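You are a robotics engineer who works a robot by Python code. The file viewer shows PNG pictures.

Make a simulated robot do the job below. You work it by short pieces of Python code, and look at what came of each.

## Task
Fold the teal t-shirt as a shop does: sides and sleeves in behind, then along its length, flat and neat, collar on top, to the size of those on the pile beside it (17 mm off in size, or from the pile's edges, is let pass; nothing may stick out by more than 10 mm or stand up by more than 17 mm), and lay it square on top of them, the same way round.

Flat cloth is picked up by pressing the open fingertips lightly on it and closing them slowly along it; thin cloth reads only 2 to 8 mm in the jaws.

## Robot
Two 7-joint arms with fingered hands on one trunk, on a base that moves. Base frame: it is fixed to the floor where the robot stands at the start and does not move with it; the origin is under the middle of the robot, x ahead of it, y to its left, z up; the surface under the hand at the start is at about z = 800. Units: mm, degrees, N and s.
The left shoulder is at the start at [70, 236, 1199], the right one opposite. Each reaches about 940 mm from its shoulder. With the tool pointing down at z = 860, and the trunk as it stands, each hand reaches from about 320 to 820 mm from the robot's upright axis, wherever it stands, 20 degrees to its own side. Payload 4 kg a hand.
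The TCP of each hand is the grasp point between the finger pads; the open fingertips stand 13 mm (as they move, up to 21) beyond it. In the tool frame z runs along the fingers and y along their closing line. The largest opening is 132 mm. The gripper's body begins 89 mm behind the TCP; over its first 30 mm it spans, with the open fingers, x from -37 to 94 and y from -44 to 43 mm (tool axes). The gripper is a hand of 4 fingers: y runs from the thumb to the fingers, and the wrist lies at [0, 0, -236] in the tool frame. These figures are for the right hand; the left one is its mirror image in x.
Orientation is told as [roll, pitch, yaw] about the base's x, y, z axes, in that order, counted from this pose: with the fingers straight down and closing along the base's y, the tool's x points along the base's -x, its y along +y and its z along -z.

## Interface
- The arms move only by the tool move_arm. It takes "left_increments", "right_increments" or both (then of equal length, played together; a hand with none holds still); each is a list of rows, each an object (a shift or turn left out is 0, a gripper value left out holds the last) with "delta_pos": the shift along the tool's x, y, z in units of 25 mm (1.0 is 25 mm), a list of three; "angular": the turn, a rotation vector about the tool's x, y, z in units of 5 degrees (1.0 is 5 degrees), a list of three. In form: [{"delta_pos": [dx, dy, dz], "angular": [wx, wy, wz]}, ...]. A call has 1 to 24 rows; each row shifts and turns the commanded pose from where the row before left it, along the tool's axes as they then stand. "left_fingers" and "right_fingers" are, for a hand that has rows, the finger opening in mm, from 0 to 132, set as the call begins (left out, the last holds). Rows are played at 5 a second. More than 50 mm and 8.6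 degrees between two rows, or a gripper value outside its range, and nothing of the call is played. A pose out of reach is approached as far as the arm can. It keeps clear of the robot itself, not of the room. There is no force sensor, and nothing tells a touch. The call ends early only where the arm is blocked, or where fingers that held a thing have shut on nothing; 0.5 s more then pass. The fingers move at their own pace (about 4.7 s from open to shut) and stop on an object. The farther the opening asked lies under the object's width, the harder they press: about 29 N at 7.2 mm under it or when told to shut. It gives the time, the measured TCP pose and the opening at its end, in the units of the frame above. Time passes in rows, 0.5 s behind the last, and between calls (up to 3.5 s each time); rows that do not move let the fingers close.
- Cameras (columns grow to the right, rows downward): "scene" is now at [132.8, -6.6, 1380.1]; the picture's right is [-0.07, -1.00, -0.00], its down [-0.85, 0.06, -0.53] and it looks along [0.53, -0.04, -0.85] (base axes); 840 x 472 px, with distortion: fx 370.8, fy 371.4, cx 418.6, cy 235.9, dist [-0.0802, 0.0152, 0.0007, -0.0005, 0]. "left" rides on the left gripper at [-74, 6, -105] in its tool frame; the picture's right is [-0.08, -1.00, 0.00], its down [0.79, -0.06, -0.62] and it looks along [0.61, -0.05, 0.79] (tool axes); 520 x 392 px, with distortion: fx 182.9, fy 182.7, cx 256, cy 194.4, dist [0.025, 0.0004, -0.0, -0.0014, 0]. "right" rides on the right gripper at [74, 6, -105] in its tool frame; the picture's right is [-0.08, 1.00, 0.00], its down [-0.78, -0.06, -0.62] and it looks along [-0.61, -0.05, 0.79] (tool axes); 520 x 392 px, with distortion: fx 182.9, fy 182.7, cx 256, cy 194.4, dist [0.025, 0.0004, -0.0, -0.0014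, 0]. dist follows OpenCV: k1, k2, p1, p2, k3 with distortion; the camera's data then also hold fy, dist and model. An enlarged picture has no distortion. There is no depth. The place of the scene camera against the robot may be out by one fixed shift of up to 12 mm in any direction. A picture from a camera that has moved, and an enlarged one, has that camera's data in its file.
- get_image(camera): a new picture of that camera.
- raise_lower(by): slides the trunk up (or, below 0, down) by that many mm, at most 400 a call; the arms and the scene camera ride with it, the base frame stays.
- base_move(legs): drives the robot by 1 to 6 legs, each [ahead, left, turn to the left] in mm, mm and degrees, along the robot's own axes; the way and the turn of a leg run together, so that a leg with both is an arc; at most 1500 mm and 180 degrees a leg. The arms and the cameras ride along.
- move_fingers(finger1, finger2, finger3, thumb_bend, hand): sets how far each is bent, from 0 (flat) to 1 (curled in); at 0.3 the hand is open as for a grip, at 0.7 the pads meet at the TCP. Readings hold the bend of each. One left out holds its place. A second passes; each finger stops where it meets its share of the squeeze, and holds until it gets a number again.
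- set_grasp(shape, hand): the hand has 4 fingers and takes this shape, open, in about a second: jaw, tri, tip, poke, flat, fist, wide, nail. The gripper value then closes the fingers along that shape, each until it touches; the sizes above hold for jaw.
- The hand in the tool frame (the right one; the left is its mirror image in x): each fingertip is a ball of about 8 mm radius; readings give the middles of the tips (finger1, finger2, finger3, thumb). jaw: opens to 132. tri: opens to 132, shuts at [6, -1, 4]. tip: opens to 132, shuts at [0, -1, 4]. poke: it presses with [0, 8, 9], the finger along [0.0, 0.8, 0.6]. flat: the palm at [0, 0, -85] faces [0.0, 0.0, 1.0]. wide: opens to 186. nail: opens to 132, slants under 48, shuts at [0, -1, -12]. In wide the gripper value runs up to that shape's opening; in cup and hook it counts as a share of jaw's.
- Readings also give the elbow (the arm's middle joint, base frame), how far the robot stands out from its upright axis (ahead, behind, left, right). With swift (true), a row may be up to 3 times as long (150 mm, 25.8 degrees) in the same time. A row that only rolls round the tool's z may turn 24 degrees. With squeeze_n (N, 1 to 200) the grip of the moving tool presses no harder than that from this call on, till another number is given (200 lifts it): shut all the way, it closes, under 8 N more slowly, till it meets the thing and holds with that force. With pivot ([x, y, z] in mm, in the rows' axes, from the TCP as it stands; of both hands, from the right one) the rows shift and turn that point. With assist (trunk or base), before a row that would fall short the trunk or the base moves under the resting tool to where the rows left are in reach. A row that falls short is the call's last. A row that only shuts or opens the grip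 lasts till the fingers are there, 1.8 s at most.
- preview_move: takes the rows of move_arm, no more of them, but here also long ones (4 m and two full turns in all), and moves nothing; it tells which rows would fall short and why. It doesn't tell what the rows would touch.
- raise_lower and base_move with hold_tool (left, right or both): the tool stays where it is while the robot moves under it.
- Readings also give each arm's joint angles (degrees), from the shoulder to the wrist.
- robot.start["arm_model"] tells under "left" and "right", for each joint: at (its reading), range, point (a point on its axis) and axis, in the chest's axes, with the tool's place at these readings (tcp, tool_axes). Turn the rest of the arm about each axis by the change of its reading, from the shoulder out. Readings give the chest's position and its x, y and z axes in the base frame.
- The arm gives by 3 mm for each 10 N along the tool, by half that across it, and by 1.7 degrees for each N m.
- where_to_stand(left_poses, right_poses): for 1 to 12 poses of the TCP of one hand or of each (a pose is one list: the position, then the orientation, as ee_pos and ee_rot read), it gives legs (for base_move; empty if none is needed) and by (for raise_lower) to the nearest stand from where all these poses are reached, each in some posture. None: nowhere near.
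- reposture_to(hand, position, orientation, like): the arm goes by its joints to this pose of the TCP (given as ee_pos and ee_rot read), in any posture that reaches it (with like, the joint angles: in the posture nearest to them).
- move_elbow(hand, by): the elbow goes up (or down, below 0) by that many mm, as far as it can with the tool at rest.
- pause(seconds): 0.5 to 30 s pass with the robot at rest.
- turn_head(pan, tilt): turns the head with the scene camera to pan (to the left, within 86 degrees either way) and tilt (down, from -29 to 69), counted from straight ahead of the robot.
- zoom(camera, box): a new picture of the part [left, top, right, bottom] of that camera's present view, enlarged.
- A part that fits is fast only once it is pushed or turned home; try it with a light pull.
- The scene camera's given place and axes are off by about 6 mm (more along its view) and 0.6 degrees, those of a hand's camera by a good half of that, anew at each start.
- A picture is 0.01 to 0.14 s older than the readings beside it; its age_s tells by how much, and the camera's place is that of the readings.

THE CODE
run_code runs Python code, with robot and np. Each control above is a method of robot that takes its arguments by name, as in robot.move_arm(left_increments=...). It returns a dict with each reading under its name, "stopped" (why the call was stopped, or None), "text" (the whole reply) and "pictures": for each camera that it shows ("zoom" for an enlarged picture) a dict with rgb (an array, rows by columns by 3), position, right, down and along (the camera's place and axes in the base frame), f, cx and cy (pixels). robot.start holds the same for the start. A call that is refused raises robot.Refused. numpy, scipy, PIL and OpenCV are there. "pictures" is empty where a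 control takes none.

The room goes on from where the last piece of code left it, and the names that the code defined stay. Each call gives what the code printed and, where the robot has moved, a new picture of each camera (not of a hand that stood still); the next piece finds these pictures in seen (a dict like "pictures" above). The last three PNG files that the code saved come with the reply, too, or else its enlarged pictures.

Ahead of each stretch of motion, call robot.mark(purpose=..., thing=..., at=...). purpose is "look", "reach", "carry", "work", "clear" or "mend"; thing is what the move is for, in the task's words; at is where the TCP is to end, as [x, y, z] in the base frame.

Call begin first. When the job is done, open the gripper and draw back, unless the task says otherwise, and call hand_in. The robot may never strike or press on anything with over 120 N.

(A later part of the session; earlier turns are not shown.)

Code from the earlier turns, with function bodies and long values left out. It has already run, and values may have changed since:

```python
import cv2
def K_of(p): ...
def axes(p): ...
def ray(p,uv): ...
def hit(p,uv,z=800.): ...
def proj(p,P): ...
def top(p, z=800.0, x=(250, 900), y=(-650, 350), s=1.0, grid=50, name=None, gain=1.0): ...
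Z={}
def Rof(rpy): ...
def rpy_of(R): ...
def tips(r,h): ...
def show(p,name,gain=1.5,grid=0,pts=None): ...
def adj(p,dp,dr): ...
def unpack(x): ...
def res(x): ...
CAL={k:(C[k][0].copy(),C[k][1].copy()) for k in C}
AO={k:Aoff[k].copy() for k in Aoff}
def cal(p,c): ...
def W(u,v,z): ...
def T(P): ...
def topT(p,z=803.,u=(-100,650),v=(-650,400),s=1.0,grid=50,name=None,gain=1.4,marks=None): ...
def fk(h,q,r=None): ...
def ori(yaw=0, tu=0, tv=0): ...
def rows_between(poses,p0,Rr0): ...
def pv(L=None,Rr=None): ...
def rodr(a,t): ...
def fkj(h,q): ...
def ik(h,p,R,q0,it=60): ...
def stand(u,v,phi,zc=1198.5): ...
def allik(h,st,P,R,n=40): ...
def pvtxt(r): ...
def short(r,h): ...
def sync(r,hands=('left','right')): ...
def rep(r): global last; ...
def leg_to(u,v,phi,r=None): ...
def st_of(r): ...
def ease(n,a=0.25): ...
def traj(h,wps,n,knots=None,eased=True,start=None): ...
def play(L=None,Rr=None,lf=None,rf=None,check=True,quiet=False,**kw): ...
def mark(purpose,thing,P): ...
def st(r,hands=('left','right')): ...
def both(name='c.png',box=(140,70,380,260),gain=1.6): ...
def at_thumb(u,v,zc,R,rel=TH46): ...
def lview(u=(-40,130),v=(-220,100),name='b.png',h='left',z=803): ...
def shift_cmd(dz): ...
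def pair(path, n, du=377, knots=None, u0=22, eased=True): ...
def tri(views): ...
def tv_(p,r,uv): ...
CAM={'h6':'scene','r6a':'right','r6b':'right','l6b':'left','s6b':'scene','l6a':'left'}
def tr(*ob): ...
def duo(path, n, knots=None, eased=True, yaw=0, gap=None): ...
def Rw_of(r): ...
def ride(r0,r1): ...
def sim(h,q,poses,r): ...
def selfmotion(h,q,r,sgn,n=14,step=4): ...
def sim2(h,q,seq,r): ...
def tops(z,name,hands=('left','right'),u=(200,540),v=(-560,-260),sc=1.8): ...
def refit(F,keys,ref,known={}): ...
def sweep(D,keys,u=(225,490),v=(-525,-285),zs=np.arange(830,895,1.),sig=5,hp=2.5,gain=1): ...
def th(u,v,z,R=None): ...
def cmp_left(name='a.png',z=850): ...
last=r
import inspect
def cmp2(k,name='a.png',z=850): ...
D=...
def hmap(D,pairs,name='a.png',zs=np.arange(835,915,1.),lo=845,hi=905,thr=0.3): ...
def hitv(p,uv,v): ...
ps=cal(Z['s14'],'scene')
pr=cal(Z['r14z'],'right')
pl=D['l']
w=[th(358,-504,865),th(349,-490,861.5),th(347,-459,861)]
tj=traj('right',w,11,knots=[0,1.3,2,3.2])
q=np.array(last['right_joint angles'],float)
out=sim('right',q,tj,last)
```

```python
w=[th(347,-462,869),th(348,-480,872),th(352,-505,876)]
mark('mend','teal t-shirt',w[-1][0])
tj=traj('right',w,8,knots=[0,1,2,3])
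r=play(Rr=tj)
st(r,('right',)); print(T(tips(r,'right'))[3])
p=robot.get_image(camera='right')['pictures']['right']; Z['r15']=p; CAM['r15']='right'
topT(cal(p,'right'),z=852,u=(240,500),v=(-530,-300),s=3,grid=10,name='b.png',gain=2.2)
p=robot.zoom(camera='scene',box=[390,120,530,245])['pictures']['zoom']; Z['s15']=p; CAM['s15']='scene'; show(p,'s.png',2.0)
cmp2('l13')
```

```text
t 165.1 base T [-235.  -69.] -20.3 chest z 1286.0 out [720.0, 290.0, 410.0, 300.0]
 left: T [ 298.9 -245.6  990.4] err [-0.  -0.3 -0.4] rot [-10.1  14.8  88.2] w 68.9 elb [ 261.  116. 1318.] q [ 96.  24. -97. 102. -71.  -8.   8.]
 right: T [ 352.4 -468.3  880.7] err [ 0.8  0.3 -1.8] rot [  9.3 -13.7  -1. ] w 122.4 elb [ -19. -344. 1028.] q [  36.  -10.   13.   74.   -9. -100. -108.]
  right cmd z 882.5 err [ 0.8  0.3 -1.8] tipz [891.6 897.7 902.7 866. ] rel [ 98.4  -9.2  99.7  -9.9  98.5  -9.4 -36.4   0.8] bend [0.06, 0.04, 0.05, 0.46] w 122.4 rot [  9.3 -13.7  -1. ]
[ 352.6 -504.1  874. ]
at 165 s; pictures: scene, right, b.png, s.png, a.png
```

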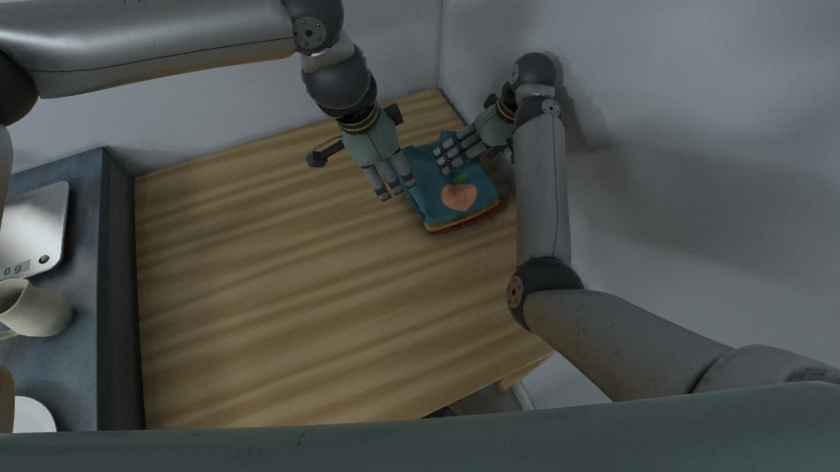

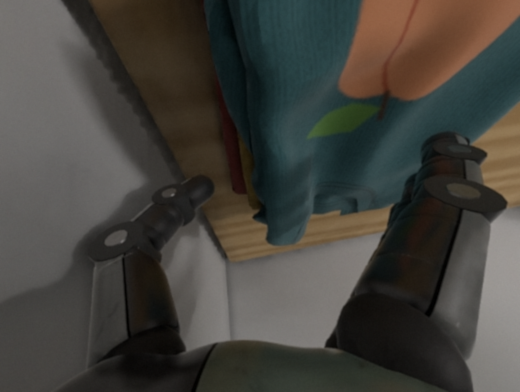

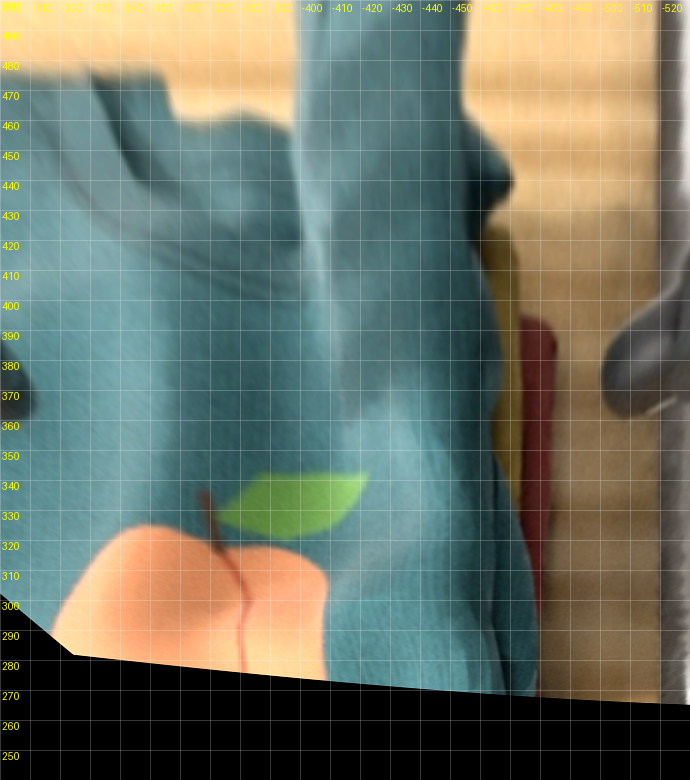

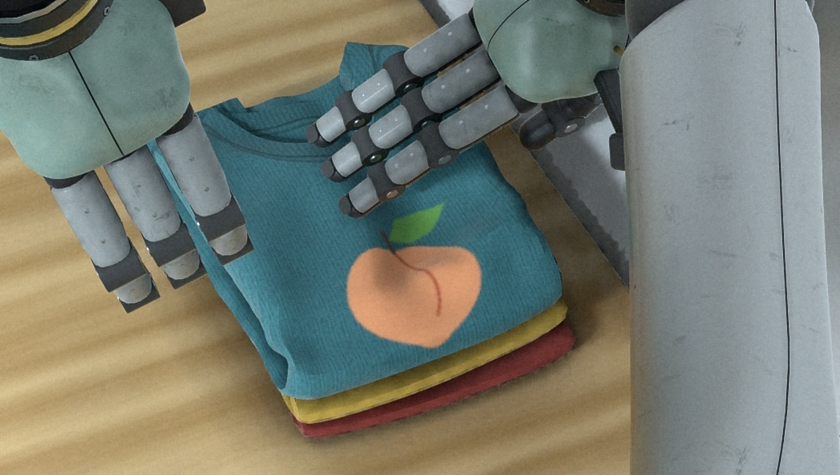

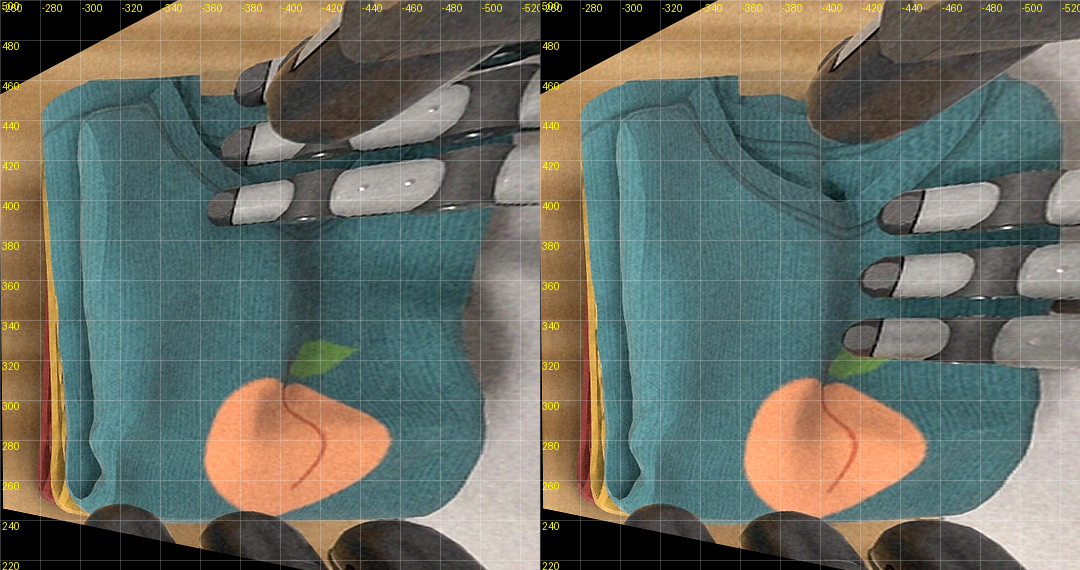

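```python
p=robot.zoom(camera='right',box=[200,120,400,270])['pictures']['zoom']; Z['r15z']=p; CAM['r15z']='right'; show(p,'b.png',2.2,grid=50)
p=robot.zoom(camera='left',box=[200,140,340,245])['pictures']['zoom']; Z['l15']=p; CAM['l15']='left'; show(p,'a.png',2.0,grid=50)
p=robot.zoom(camera='scene',box=[400,122,490,173])['pictures']['zoom']; Z['s15z']=p; CAM['s15z']='scene'; show(p,'s.png',2.0,grid=50)
```

```text
at 165 s; pictures: b.png, a.png, s.png
```

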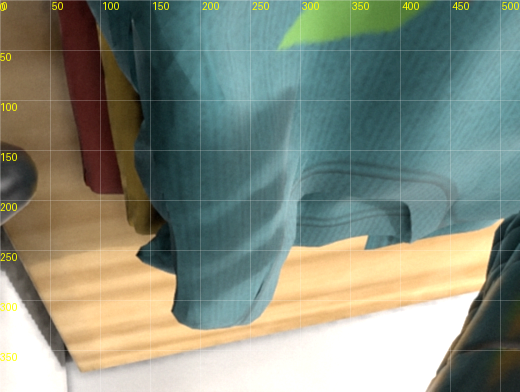

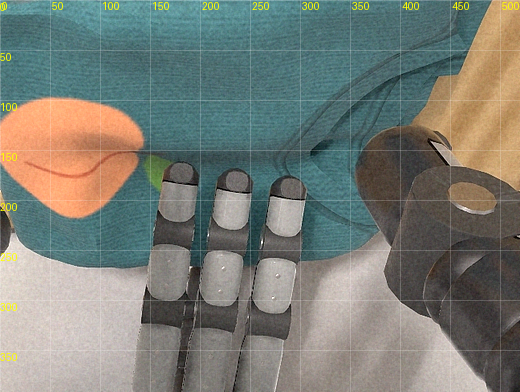

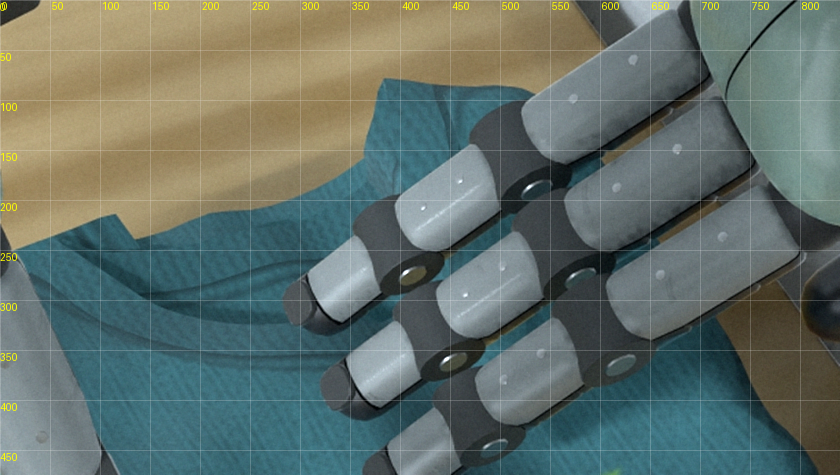

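```python
print('peak s-r15',tr(('s15z',(384,79)),('r15z',(256,320))))
print('peak s-r14',tr(('s15z',(384,79)),('r14z',(303,328))))
print('peak s-l',tr(('s15z',(384,79)),('l15',(380,226))))
print('collar seam s-l',tr(('s15z',(438,86)),('l15',(372,232))))
print('leaf tip',tr(('s15',(444,204)),('r15z',(278,49))))
print('hem step',tr(('s15z',(115,214)),('r15z',(367,249))),tr(('s15z',(115,214)),('l15',(457,76))))
pl=cal(Z['l15'],'left')
for v in (-435,-445,-455):
    print(v,hitv(pl,[(30,245),(100,268),(200,268),(260,265),(310,265),(350,258),(375,235)],v).tolist())
pr=cal(Z['r15z'],'right')
for z in (875,885,895):
    print(z,T(hit(pr,[(175,318),(215,327),(256,320),(170,230),(150,120),(140,50)],z)).round().tolist())
```

```text
peak s-r15 (array([ 444.1, -427.3,  888.3]), [2.0, 2.0])
peak s-r14 (array([ 444.8, -428.1,  891.8]), [5.2, 5.2])
peak s-l (array([ 429. , -419.2,  896.8]), [3.4, 3.4])
collar seam s-l (array([ 431. , -435.2,  888.7]), [2.2, 2.2])
leaf tip (array([ 325.7, -431. ,  867.6]), [4.0, 4.0])
hem step (array([ 458.5, -360.6,  857.8]), [3.2, 3.2]) (array([ 464.3, -362.6,  847.5]), [0.1, 0.1])
-435 [[252.7, -435.0, 877.8], [285.9, -435.0, 894.6], [334.8, -435.0, 899.7], [365.2, -435.0, 901.1], [390.8, -435.0, 903.8], [412.8, -435.0, 901.8], [430.5, -435.0, 889.2]]
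-445 [[251.7, -445.0, 871.1], [286.0, -445.0, 888.5], [336.5, -445.0, 893.7], [368.0, -445.0, 895.2], [394.5, -445.0, 897.9], [417.3, -445.0, 895.9], [435.6, -445.0, 882.8]]
-455 [[250.6, -455.0, 864.3], [286.1, -455.0, 882.3], [338.3, -455.0, 887.8], [370.9, -455.0, 889.3], [398.2, -455.0, 892.1], [421.8, -455.0, 890.0], [440.7, -455.0, 876.5]]
875 [[462.0, -459.0, 875.0], [481.0, -440.0, 875.0], [483.0, -419.0, 875.0], [391.0, -460.0, 875.0], [340.0, -464.0, 875.0], [320.0, -465.0, 875.0]]
885 [[438.0, -461.0, 885.0], [456.0, -444.0, 885.0], [457.0, -425.0, 885.0], [375.0, -462.0, 885.0], [331.0, -466.0, 885.0], [312.0, -467.0, 885.0]]
895 [[415.0, -463.0, 895.0], [430.0, -448.0, 895.0], [431.0, -432.0, 895.0], [360.0, -464.0, 895.0], [321.0, -467.0, 895.0], [305.0, -468.0, 895.0]]
at 165 s; pictures: none, as the robot has not moved
```

```python
am=robot.start['arm_model']
for h in('left','right'):
    print(h,[ (j['range']) for j in (am[h]['joints'] if 'joints' in am[h] else [])], am[h].keys())
q=np.array(last['right_joint angles'],float)
for tu in (0,-5,-10):
  for tv in (0,-9):
    R=ori(0,tu,tv)
    w=[(W(380,-462,915),R),(W(405,-458,905),R),(W(405,-458,873),R)]
    tj=traj('right',w,10)
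    out=sim('right',q,tj,last)
    print(tu,tv,[o_[2] for o_ in out].count(True),out[-1][0].round(),out[-1][1][3].round(),out[-1][1][5].round(), min(o_[1][3][1] for o_ in out).round())
```

```text
left [] dict_keys(['at', 'range', 'point', 'axis', 'slides', 'tcp', 'tool_axes'])
right [] dict_keys(['at', 'range', 'point', 'axis', 'slides', 'tcp', 'tool_axes'])
0 0 10 [ 56.  -6.  -4.  37.  -5. -94. -98.] [  51. -382. 1121.] [ 402. -456. 1112.] -382.0
0 -9 10 [  60.   -6.    7.   30.   -4.  -92. -104.] [  59. -392. 1141.] [ 402. -493. 1109.] -392.0
-5 0 10 [ 50.  -6.  -3.  48.  -5. -94. -99.] [  32. -377. 1089.] [ 382. -456. 1111.] -377.0
-5 -9 10 [  53.   -7.    8.   43.   -5.  -94. -104.] [  41. -380. 1103.] [ 382. -493. 1108.] -380.0
-10 0 10 [ 45.  -6.  -2.  56.  -6. -92. -99.] [  15. -372. 1065.] [ 361. -456. 1108.] -372.0
-10 -9 10 [  48.   -8.    9.   52.   -6.  -93. -105.] [  25. -369. 1078.] [ 362. -493. 1105.] -369.0
at 165 s; pictures: none, as the robot has not moved
```

```python
print(am['right']['range'])
Rp=ori(0,-3,-3)
w=[(W(358,-469,918),ori(0,-10,-7)),(W(385,-468,926),ori(0,-5,-4)),(W(405,-468,916),Rp)]
tj=traj('right',w,22,knots=[0,0.22,0.65,1])
mark('mend','teal t-shirt',W(405,-468,878))
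r=play(Rr=tj,rf=20)
st(r,('right',)); print(T(tips(r,'right')))
both('c.png',box=(140,100,380,290))
```

```text
[[-66.0, 170.0], [-23.0, 147.0], [-147.0, 147.0], [2.0, 144.0], [-84.0, 84.0], [-115.0, 115.0], [-172.0, 172.0]]
t 169.9 base T [-235.  -69.] -20.3 chest z 1286.0 out [780.0, 290.0, 410.0, 300.0]
 left: T [ 299.  -245.4  990.4] err [ 0.  -0.1 -0.4] rot [-10.1  14.8  88.2] w 68.9 elb [ 261.  116. 1318.] q [ 96.  24. -97. 102. -71.  -8.   8.]
 right: T [ 406.1 -467.6  913.4] err [ 1.1  0.4 -2.6] rot [ 3.2 -2.9  0. ] w 20.2 elb [  44. -385. 1114.] q [  55.   -6.    2.   46.   -6.  -99. -100.]
  right cmd z 916.0 err [ 1.1  0.4 -2.6] tipz [900.2 901.6 902.8 900.1] rel [ 18.7   5.1  17.6   4.8  16.6   4.7 -19.6   4.3] bend [0.64, 0.64, 0.64, 0.64] w 20.2 rot [ 3.2 -2.9  0. ]
[[ 383.8 -448.6  908.2]
 [ 406.5 -449.7  909.6]
 [ 429.  -450.7  910.8]
 [ 407.1 -486.9  908.1]]
at 170 s; pictures: scene, right, c.png
```

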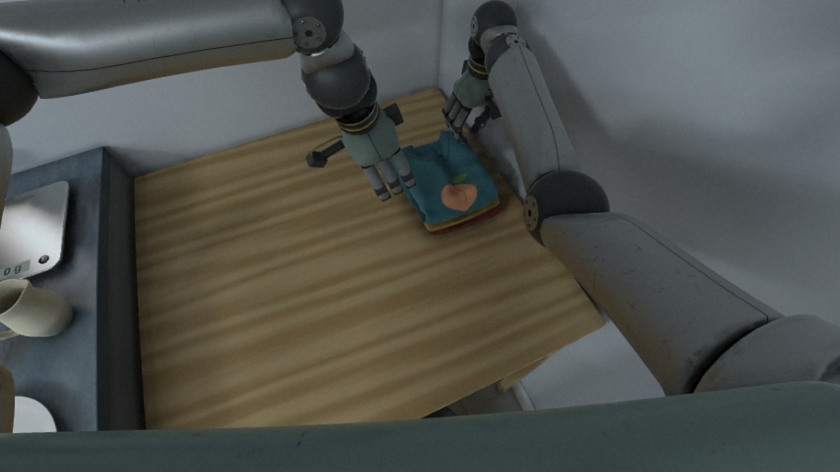

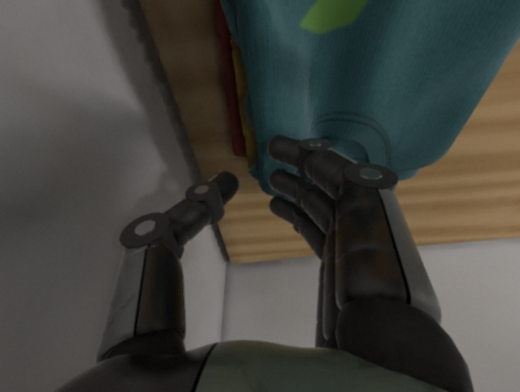

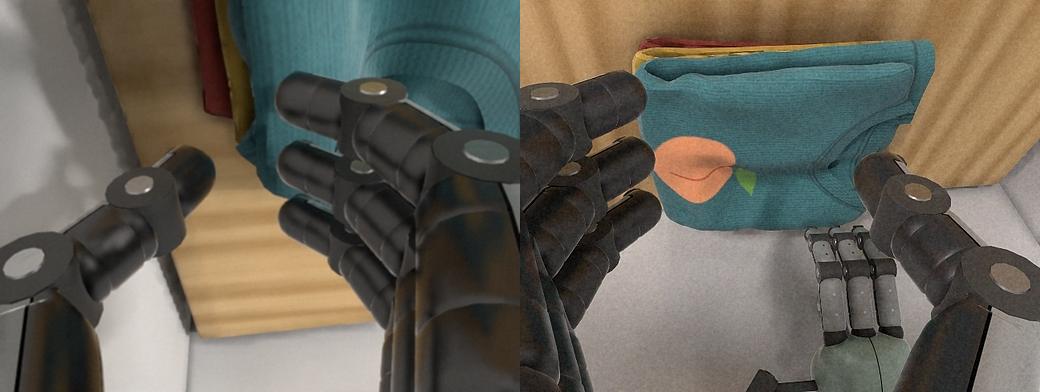

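```python
Z['s16']=robot.zoom(camera='scene',box=[385,120,525,240])['pictures']['zoom']; CAM['s16']='scene'
Z['l16']=robot.zoom(camera='left',box=[185,105,345,235])['pictures']['zoom']; CAM['l16']='left'
Z['r16']=robot.get_image(camera='right')['pictures']['right']; CAM['r16']='right'
show(Z['s16'],'s.png',2.0)
e=(W(402,-467,880),Rp)
mark('mend','teal t-shirt',e[0])
r=play(Rr=traj('right',[e],7))
st(r,('right',)); print(T(tips(r,'right')))
both('c.png',box=(140,100,380,290))
p=robot.zoom(camera='scene',box=[385,120,525,240])['pictures']['zoom']; show(p,'s2.png',2.0)
```

```text
t 171.6 base T [-235.  -69.] -20.3 chest z 1286.0 out [780.0, 290.0, 410.0, 300.0]
 left: T [ 298.9 -245.5  990.5] err [-0.1 -0.1 -0.3] rot [-10.1  14.8  88.2] w 68.9 elb [ 261.  116. 1318.] q [ 96.  24. -97. 102. -71.  -8.   8.]
 right: T [ 402.9 -467.2  878.3] err [ 0.9 -0.2 -1.7] rot [ 3.2 -2.9  0. ] w 20.2 elb [  39. -385. 1106.] q [  53.   -6.    1.   43.   -6.  -95. -100.]
  right cmd z 880.0 err [ 0.9 -0.2 -1.7] tipz [865.1 866.5 867.7 865. ] rel [ 18.7   5.1  17.6   4.8  16.6   4.7 -19.6   4.3] bend [0.64, 0.64, 0.64, 0.64] w 20.2 rot [ 3.2 -2.9  0. ]
[[ 380.5 -448.3  873.1]
 [ 403.3 -449.4  874.5]
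 [ 425.8 -450.4  875.7]
 [ 403.9 -486.6  873. ]]
at 172 s; pictures: scene, right, s.png, c.png, s2.png
```

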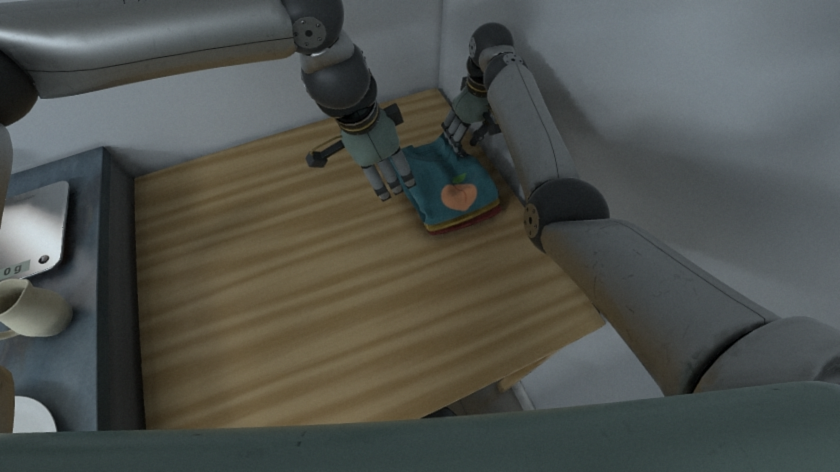

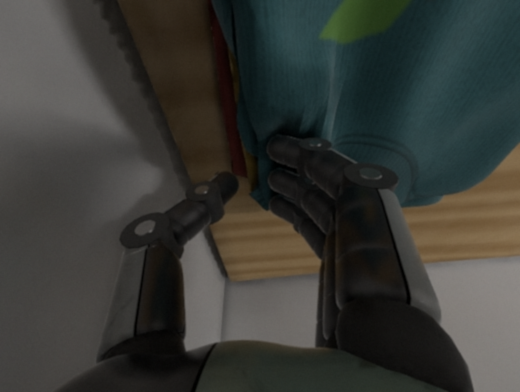

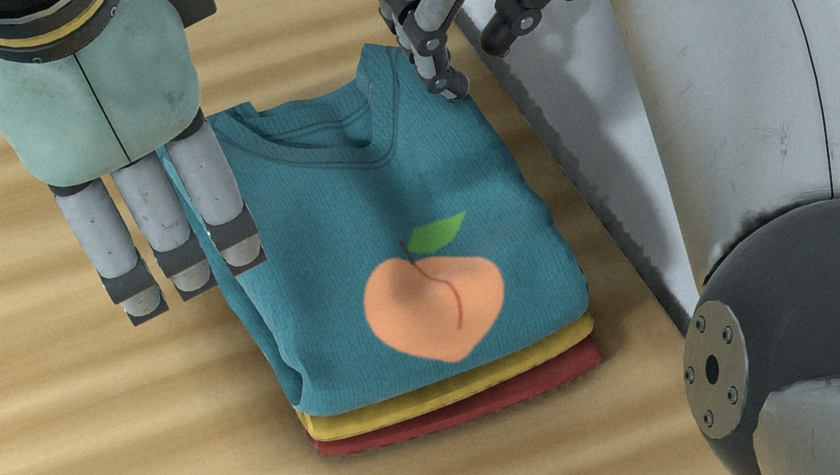

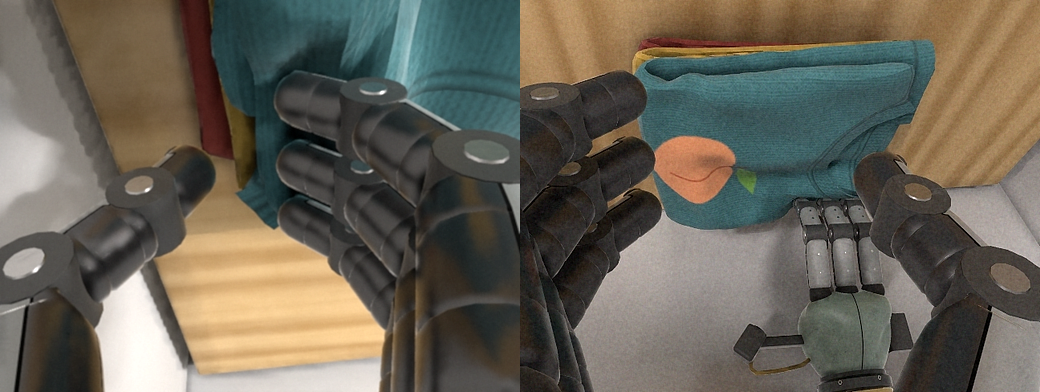

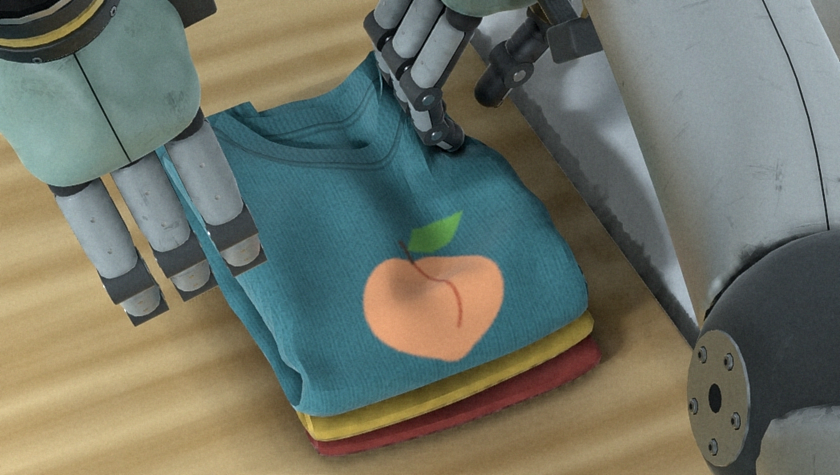

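```python
e=(W(402,-480,878.5),Rp)
mark('mend','teal t-shirt',e[0])
r=play(Rr=traj('right',[e],5))
st(r,('right',)); print(T(tips(r,'right')))
both('c.png',box=(140,100,380,290))
p=robot.zoom(camera='scene',box=[385,120,525,240])['pictures']['zoom']; show(p,'s2.png',2.0)
```

```text
t 173.6 base T [-235.  -69.] -20.3 chest z 1286.0 out [780.0, 290.0, 410.0, 300.0]
 left: T [ 298.9 -245.5  990.4] err [-0.1 -0.2 -0.4] rot [-10.1  14.8  88.2] w 68.9 elb [ 261.  116. 1318.] q [ 96.  24. -97. 102. -71.  -8.   8.]
 right: T [ 402.6 -479.8  876.4] err [ 0.6  0.2 -2.1] rot [ 3.2 -2.9  0. ] w 20.3 elb [  40. -392. 1110.] q [  54.   -5.    2.   41.   -7.  -94. -101.]
  right cmd z 878.5 err [ 0.6  0.2 -2.1] tipz [863.2 864.6 865.8 863.1] rel [ 18.7   5.1  17.6   4.8  16.6   4.7 -19.6   4.3] bend [0.64, 0.64, 0.64, 0.64] w 20.3 rot [ 3.2 -2.9  0. ]
[[ 380.3 -460.8  871.2]
 [ 403.  -461.9  872.6]
 [ 425.5 -462.9  873.8]
 [ 403.6 -499.1  871.1]]
at 174 s; pictures: scene, right, c.png, s2.png
```

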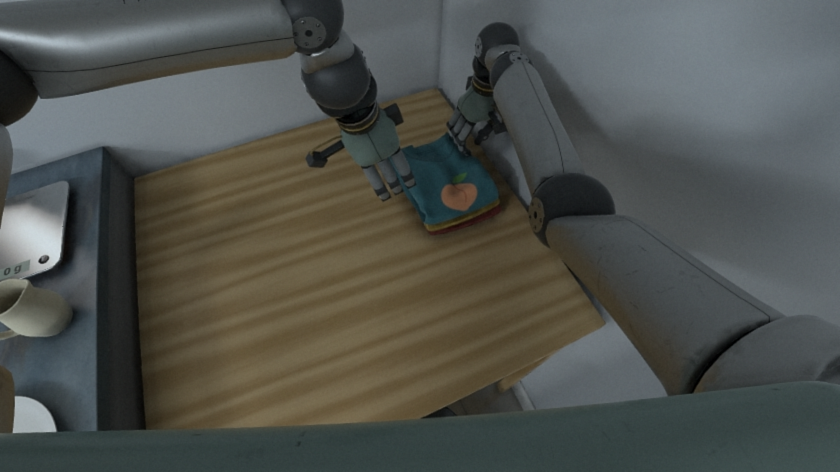

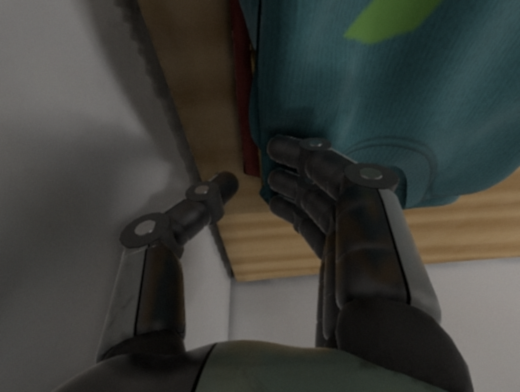

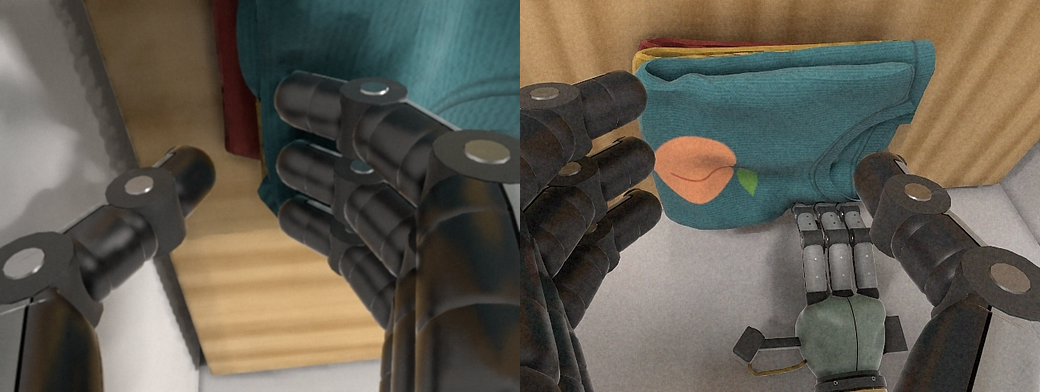

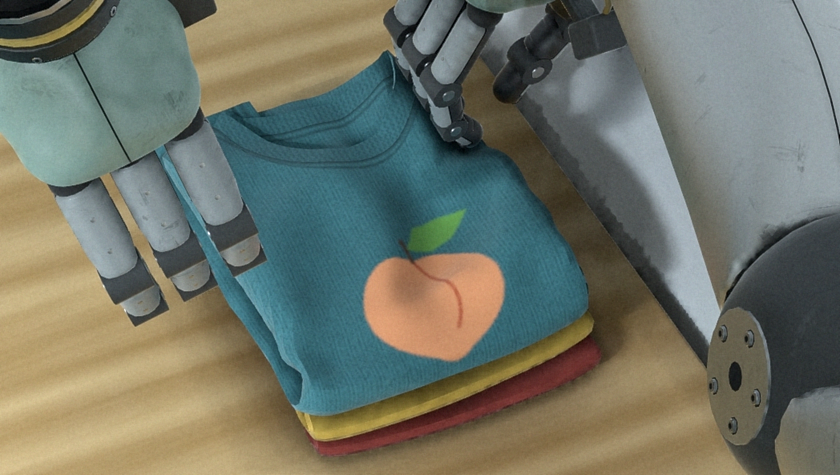

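```python
w=[(W(401,-480,900),Rp),(W(370,-474,915),Rp),(W(332,-466,913),Rp)]
tj=traj('right',w,11,knots=[0,1,2,3])
out=sim('right',np.array(last['right_joint angles'],float),tj,last); print([o_[2] for o_ in out],out[-1][0].round(),min(o_[1][3][1] for o_ in out).round())
mark('mend','teal t-shirt',w[-1][0])
r=play(Rr=tj)
st(r,('right',)); print(T(tips(r,'right')))
Z['s17']=robot.zoom(camera='scene',box=[385,120,525,240])['pictures']['zoom']; CAM['s17']='scene'
Z['l17']=robot.zoom(camera='left',box=[185,105,345,235])['pictures']['zoom']; CAM['l17']='left'
Z['r17']=robot.get_image(camera='right')['pictures']['right']; CAM['r17']='right'
show(Z['s17'],'s.png',2.0)
both('c.png',box=(140,60,380,250))
```

```text
[True, True, True, True, True, True, True, True, True, True, True] [  40.   -6.    4.   73.   -9. -111. -101.] -392.0
t 176.5 base T [-235.  -69.] -20.3 chest z 1286.0 out [710.0, 290.0, 410.0, 300.0]
 left: T [ 298.9 -245.5  990.4] err [-0.1 -0.2 -0.4] rot [-10.1  14.8  88.2] w 68.9 elb [ 261.  116. 1318.] q [ 96.  24. -97. 102. -71.  -8.   8.]
 right: T [ 332.1 -466.3  910.7] err [ 0.1 -0.3 -2.3] rot [ 3.2 -2.9  0.1] w 20.3 elb [  -7. -365. 1041.] q [  40.   -7.    4.   73.  -10. -111. -100.]
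  right cmd z 913.0 err [ 0.1 -0.3 -2.3] tipz [897.5 898.9 900.1 897.4] rel [ 18.7   5.1  17.6   4.8  16.6   4.7 -19.6   4.3] bend [0.64, 0.64, 0.64, 0.64] w 20.3 rot [ 3.2 -2.9  0.1]
[[ 309.7 -447.3  905.5]
 [ 332.5 -448.4  906.9]
 [ 354.9 -449.4  908.1]
 [ 333.1 -485.6  905.4]]
at 177 s; pictures: scene, right, s.png, c.png
```

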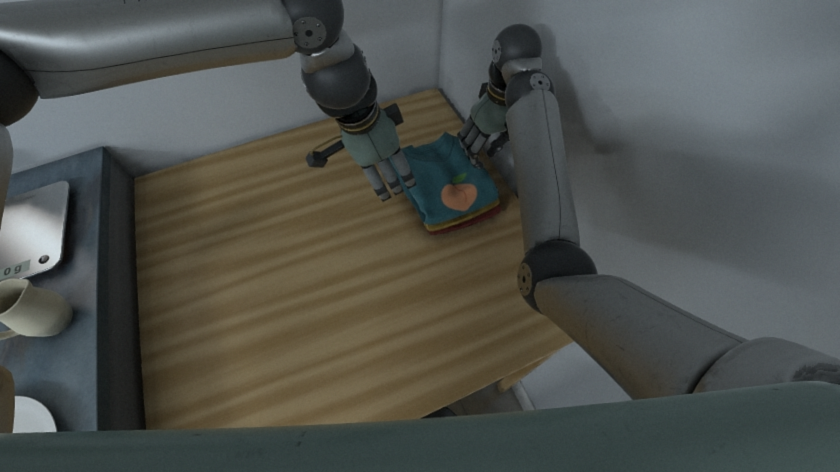

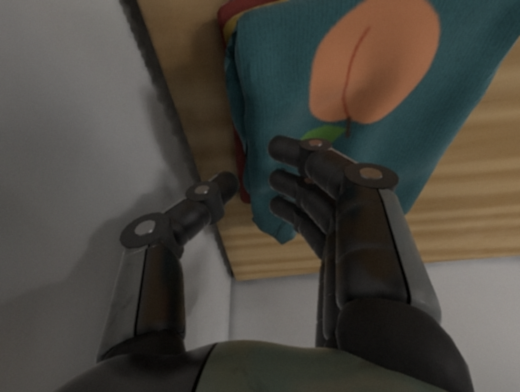

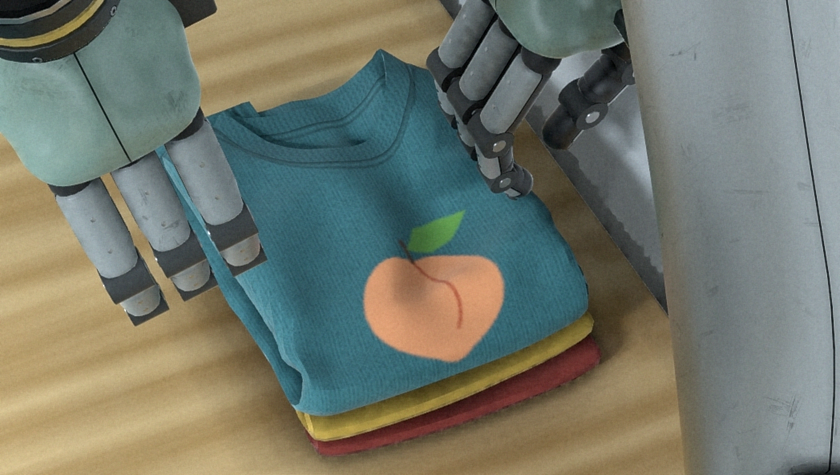

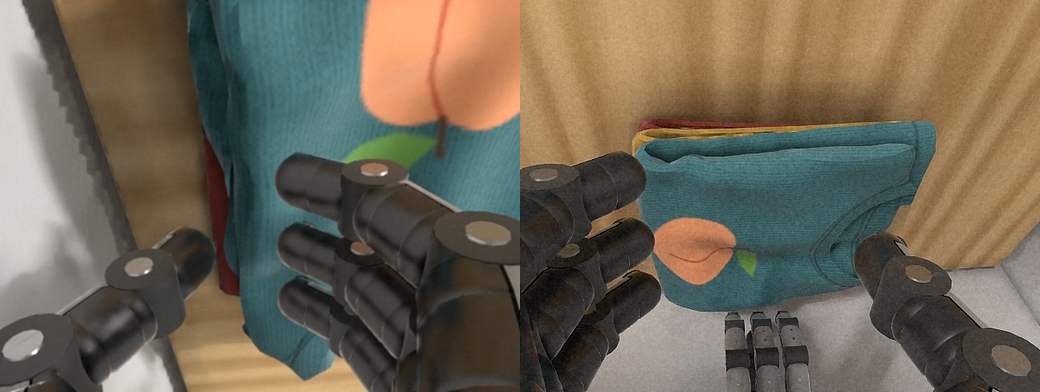

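```python
def sky(p,v=-450,cam='left'):
    pc=cal(p,cam); im=p['rgb'].astype(float); 
    teal=(im[...,2]-im[...,0]>12)&(im[...,1]-im[...,0]>10)
    teal=cv2.morphologyEx(teal.astype(np.uint8),cv2.MORPH_OPEN,np.ones((3,3)))>0
    pts=[]
    for c in range(10,im.shape[1],4):
        rr=np.where(teal[:,c])[0]
        if len(rr): pts.append((c,rr.max()))
    P=hitv(pc,pts,v); P=P[P[:,2]>850]
    o=np.argsort(P[:,0]); return np.interp(np.arange(250,451,20),P[o,0],P[o,2]).round()
print(np.arange(250,451,20))
for k in('l11','l13','l16','l17'): print(k,sky(Z[k]), T(Z[k]['position']))
show(Z['l17'],'a.png',2.0,grid=50)
topT(cal(Z['r17'],'right'),z=858,u=(220,500),v=(-530,-300),s=3,grid=10,name='b.png',gain=2.2)
```

```text
[250 270 290 310 330 350 370 390 410 430 450]
l11 [876. 887. 889. 887. 884. 885. 888. 893. 892. 880. 878.] [ 278.3 -147.2 1069.5]
l13 [869. 879. 881. 878. 874. 878. 882. 861. 869. 866. 866.] [ 278.6 -146.7 1069.5]
l16 [869. 880. 884. 885. 886. 889. 890. 889. 889. 883. 878.] [ 278.6 -146.7 1069.5]
l17 [867. 880. 883. 883. 883. 878. 869. 866. 863. 861. 862.] [ 278.5 -146.8 1069.5]
at 177 s; pictures: a.png, b.png
```

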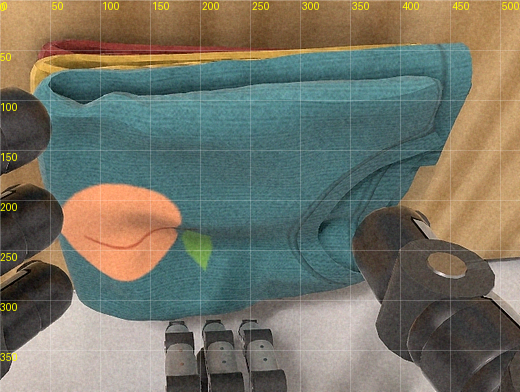

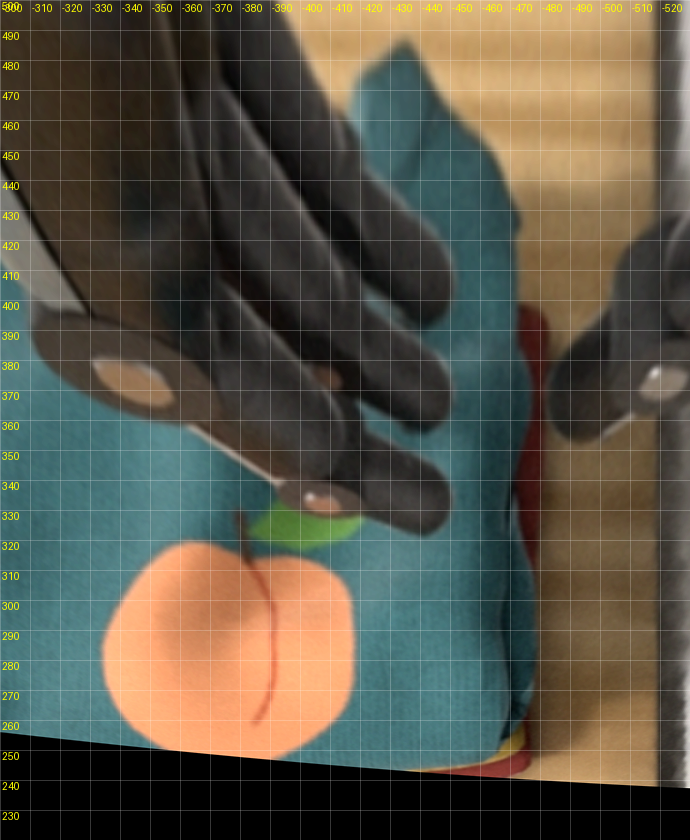

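```python
w=[(W(326,-463,884),Rp),(W(326,-465,877),Rp),(W(326,-473,876.5),Rp)]
tj=traj('right',w,11,knots=[0,2.2,3,4])
mark('mend','teal t-shirt',w[-1][0])
r=play(Rr=tj)
st(r,('right',)); print(T(tips(r,'right')))
p=robot.zoom(camera='scene',box=[385,120,525,240])['pictures']['zoom']; show(p,'s.png',2.0)
both('c.png',box=(140,60,380,250))
```

```text
t 179.0 base T [-235.  -69.] -20.3 chest z 1286.0 out [710.0, 290.0, 410.0, 300.0]
 left: T [ 298.9 -245.5  990.4] err [-0.1 -0.2 -0.4] rot [-10.1  14.8  88.2] w 68.9 elb [ 261.  116. 1318.] q [ 96.  24. -97. 102. -71.  -8.   8.]
 right: T [ 326.6 -473.2  874.9] err [ 0.6 -0.2 -1.6] rot [ 3.2 -2.9  0. ] w 20.2 elb [ -18. -366. 1032.] q [  38.   -6.    5.   71.  -11. -106. -100.]
  right cmd z 876.5 err [ 0.6 -0.2 -1.6] tipz [862.5 863.1 863.9 861.6] rel [ 18.9   4.3  17.6   4.8  18.1   5.2 -19.6   4.3] bend [0.64, 0.64, 0.64, 0.64] w 20.2 rot [ 3.2 -2.9  0. ]
[[ 304.2 -454.1  870.5]
 [ 327.  -455.4  871.1]
 [ 349.4 -454.9  871.9]
 [ 327.5 -492.6  869.6]]
at 179 s; pictures: scene, right, s.png, c.png
```

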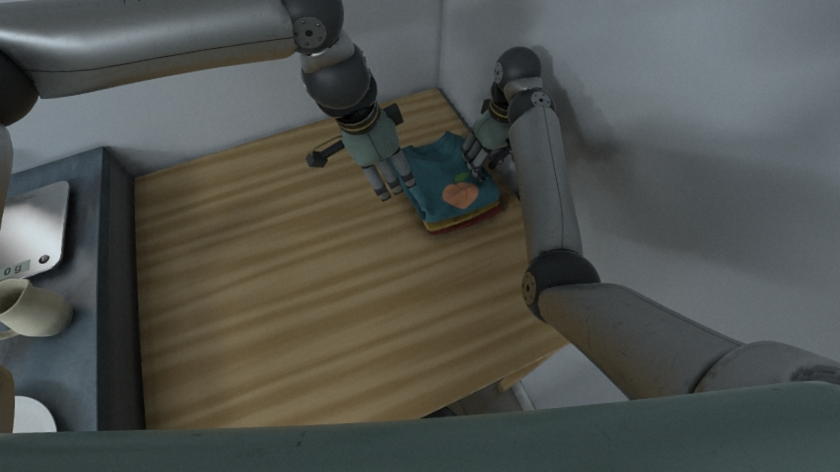

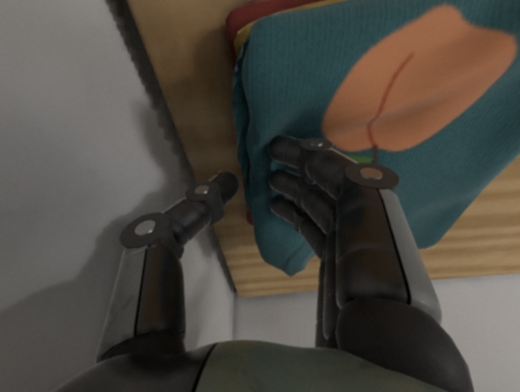

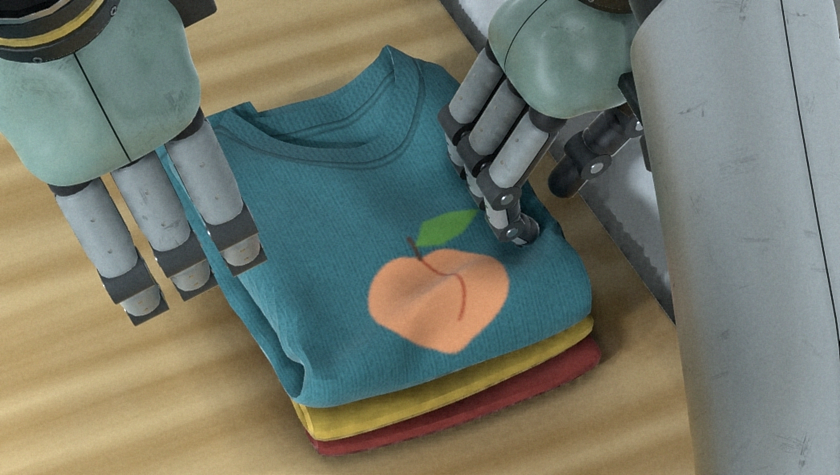

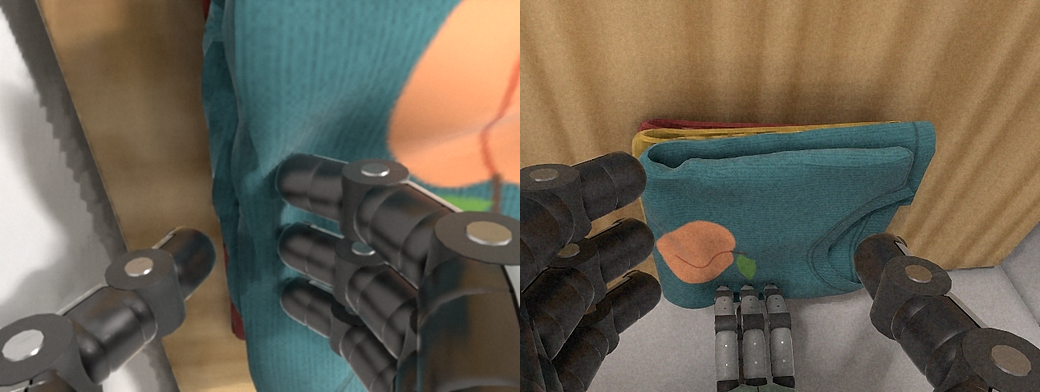

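```python
Rq=ori(0,-11,-3)
w=[(W(325,-472,897),Rp),(W(308,-467,911),ori(0,-7,-3)),(W(288,-461,912),Rq)]
tj=traj('right',w,9,knots=[0,1,2,3])
out=sim('right',np.array(last['right_joint angles'],float),tj,last); print([o_[2] for o_ in out],[o_[0][5].round() for o_ in out],min(o_[1][3][1] for o_ in out).round())
mark('mend','teal t-shirt',w[-1][0])
r=play(Rr=tj)
st(r,('right',)); print(T(tips(r,'right')))
def snap(n):
    Z[f's{n}']=robot.zoom(camera='scene',box=[385,120,525,240])['pictures']['zoom']; CAM[f's{n}']='scene'
    Z[f'l{n}']=robot.zoom(camera='left',box=[185,105,345,235])['pictures']['zoom']; CAM[f'l{n}']='left'
    Z[f'r{n}']=robot.get_image(camera='right')['pictures']['right']; CAM[f'r{n}']='right'
snap(18)
show(Z['s18'],'s.png',2.0)
print(np.arange(250,451,20))
for k in('l13','l17','l18'): print(k,sky(Z[k]))
show(Z['l18'],'a.png',2.0,grid=50)
topT(cal(Z['r18'],'right'),z=858,u=(200,500),v=(-530,-270),s=2.8,grid=10,name='b.png',gain=2.2)
```

```text
[True, True, True, True, True, True, True, True, True] [np.float64(-107.0), np.float64(-108.0), np.float64(-109.0), np.float64(-110.0), np.float64(-111.0), np.float64(-111.0), np.float64(-111.0), np.float64(-111.0), np.float64(-111.0)] -366.0
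t 181.2 base T [-235.  -69.] -20.3 chest z 1286.2 out [650.0, 290.0, 410.0, 300.0]
 left: T [ 299.  -245.6  990.3] err [ 0.1 -0.3 -0.5] rot [-10.1  14.8  88.2] w 68.9 elb [ 261.  116. 1318.] q [ 96.  24. -97. 102. -71.  -8.   8.]
 right: T [ 288.4 -460.5  909.9] err [ 0.4  0.5 -2.1] rot [  3.5 -11.   -0.3] w 19.4 elb [ -59. -337.  996.] q [  28.   -8.    6.   92.   -7. -110. -106.]
  right cmd z 912.0 err [ 0.4  0.5 -2.1] tipz [893.3 898.3 902.2 896.6] rel [ 18.1   5.4  17.6   4.8  18.1   5.2 -19.6   4.3] bend [0.64, 0.64, 0.64, 0.64] w 19.4 rot [  3.5 -11.   -0.3]
[[ 266.9 -442.   901.3]
 [ 289.4 -442.7  906.3]
 [ 311.6 -442.2  910.2]
 [ 290.  -479.8  904.6]]
[250 270 290 310 330 350 370 390 410 430 450]
l13 [869. 879. 881. 878. 874. 878. 882. 861. 869. 866. 866.]
l17 [867. 880. 883. 883. 883. 878. 869. 866. 863. 861. 862.]
l18 [869. 880. 878. 880. 880. 879. 875. 872. 871. 866. 866.]
at 181 s; pictures: scene, right, s.png, a.png, b.png
```

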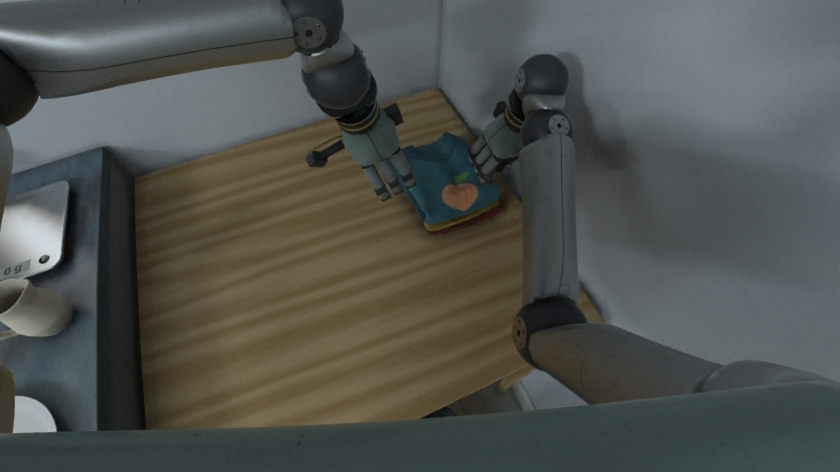

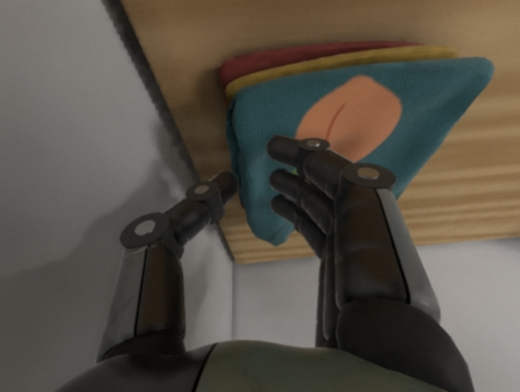

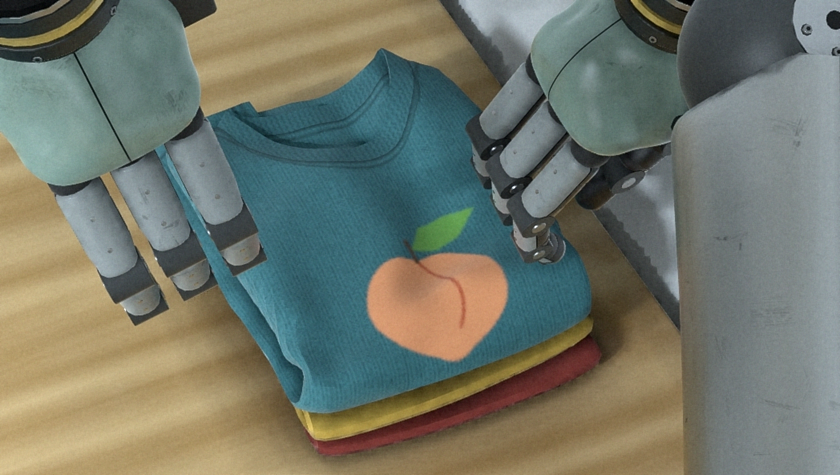

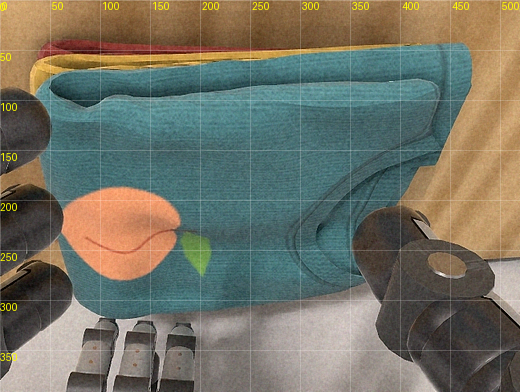

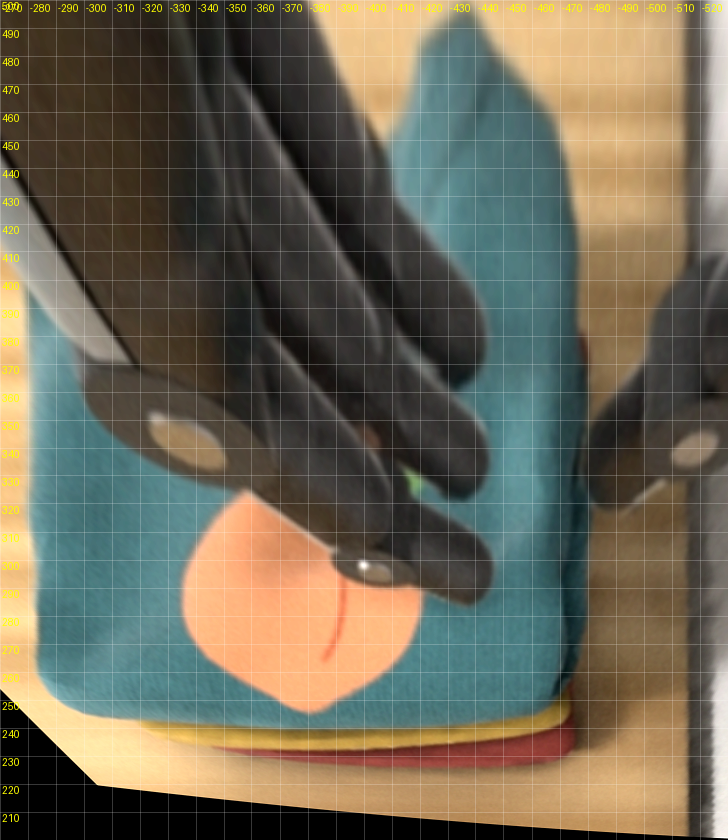

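```python
p=robot.zoom(camera='left',box=[205,150,292,215])['pictures']['zoom']; show(p,'a.png',2.5)
p=robot.zoom(camera='right',box=[225,75,312,140])['pictures']['zoom']; show(p,'b.png',2.5)
print(CAL,AO)
```

```text
{'scene': (array([-2.6,  7.7, -9.5]), array([-0.3,  0.1, -0.7])), 'left': (array([ 4.9,  0.3, -0.9]), array([-0. ,  0.7,  0.4])), 'right': (array([0.5, 0.7, 1.5]), array([-0.1, -0.1,  0.2]))} {'left': array([-0.2, -0.4,  1.2]), 'right': array([ 1.3,  0. , -1.7])}
at 181 s; pictures: a.png, b.png
```

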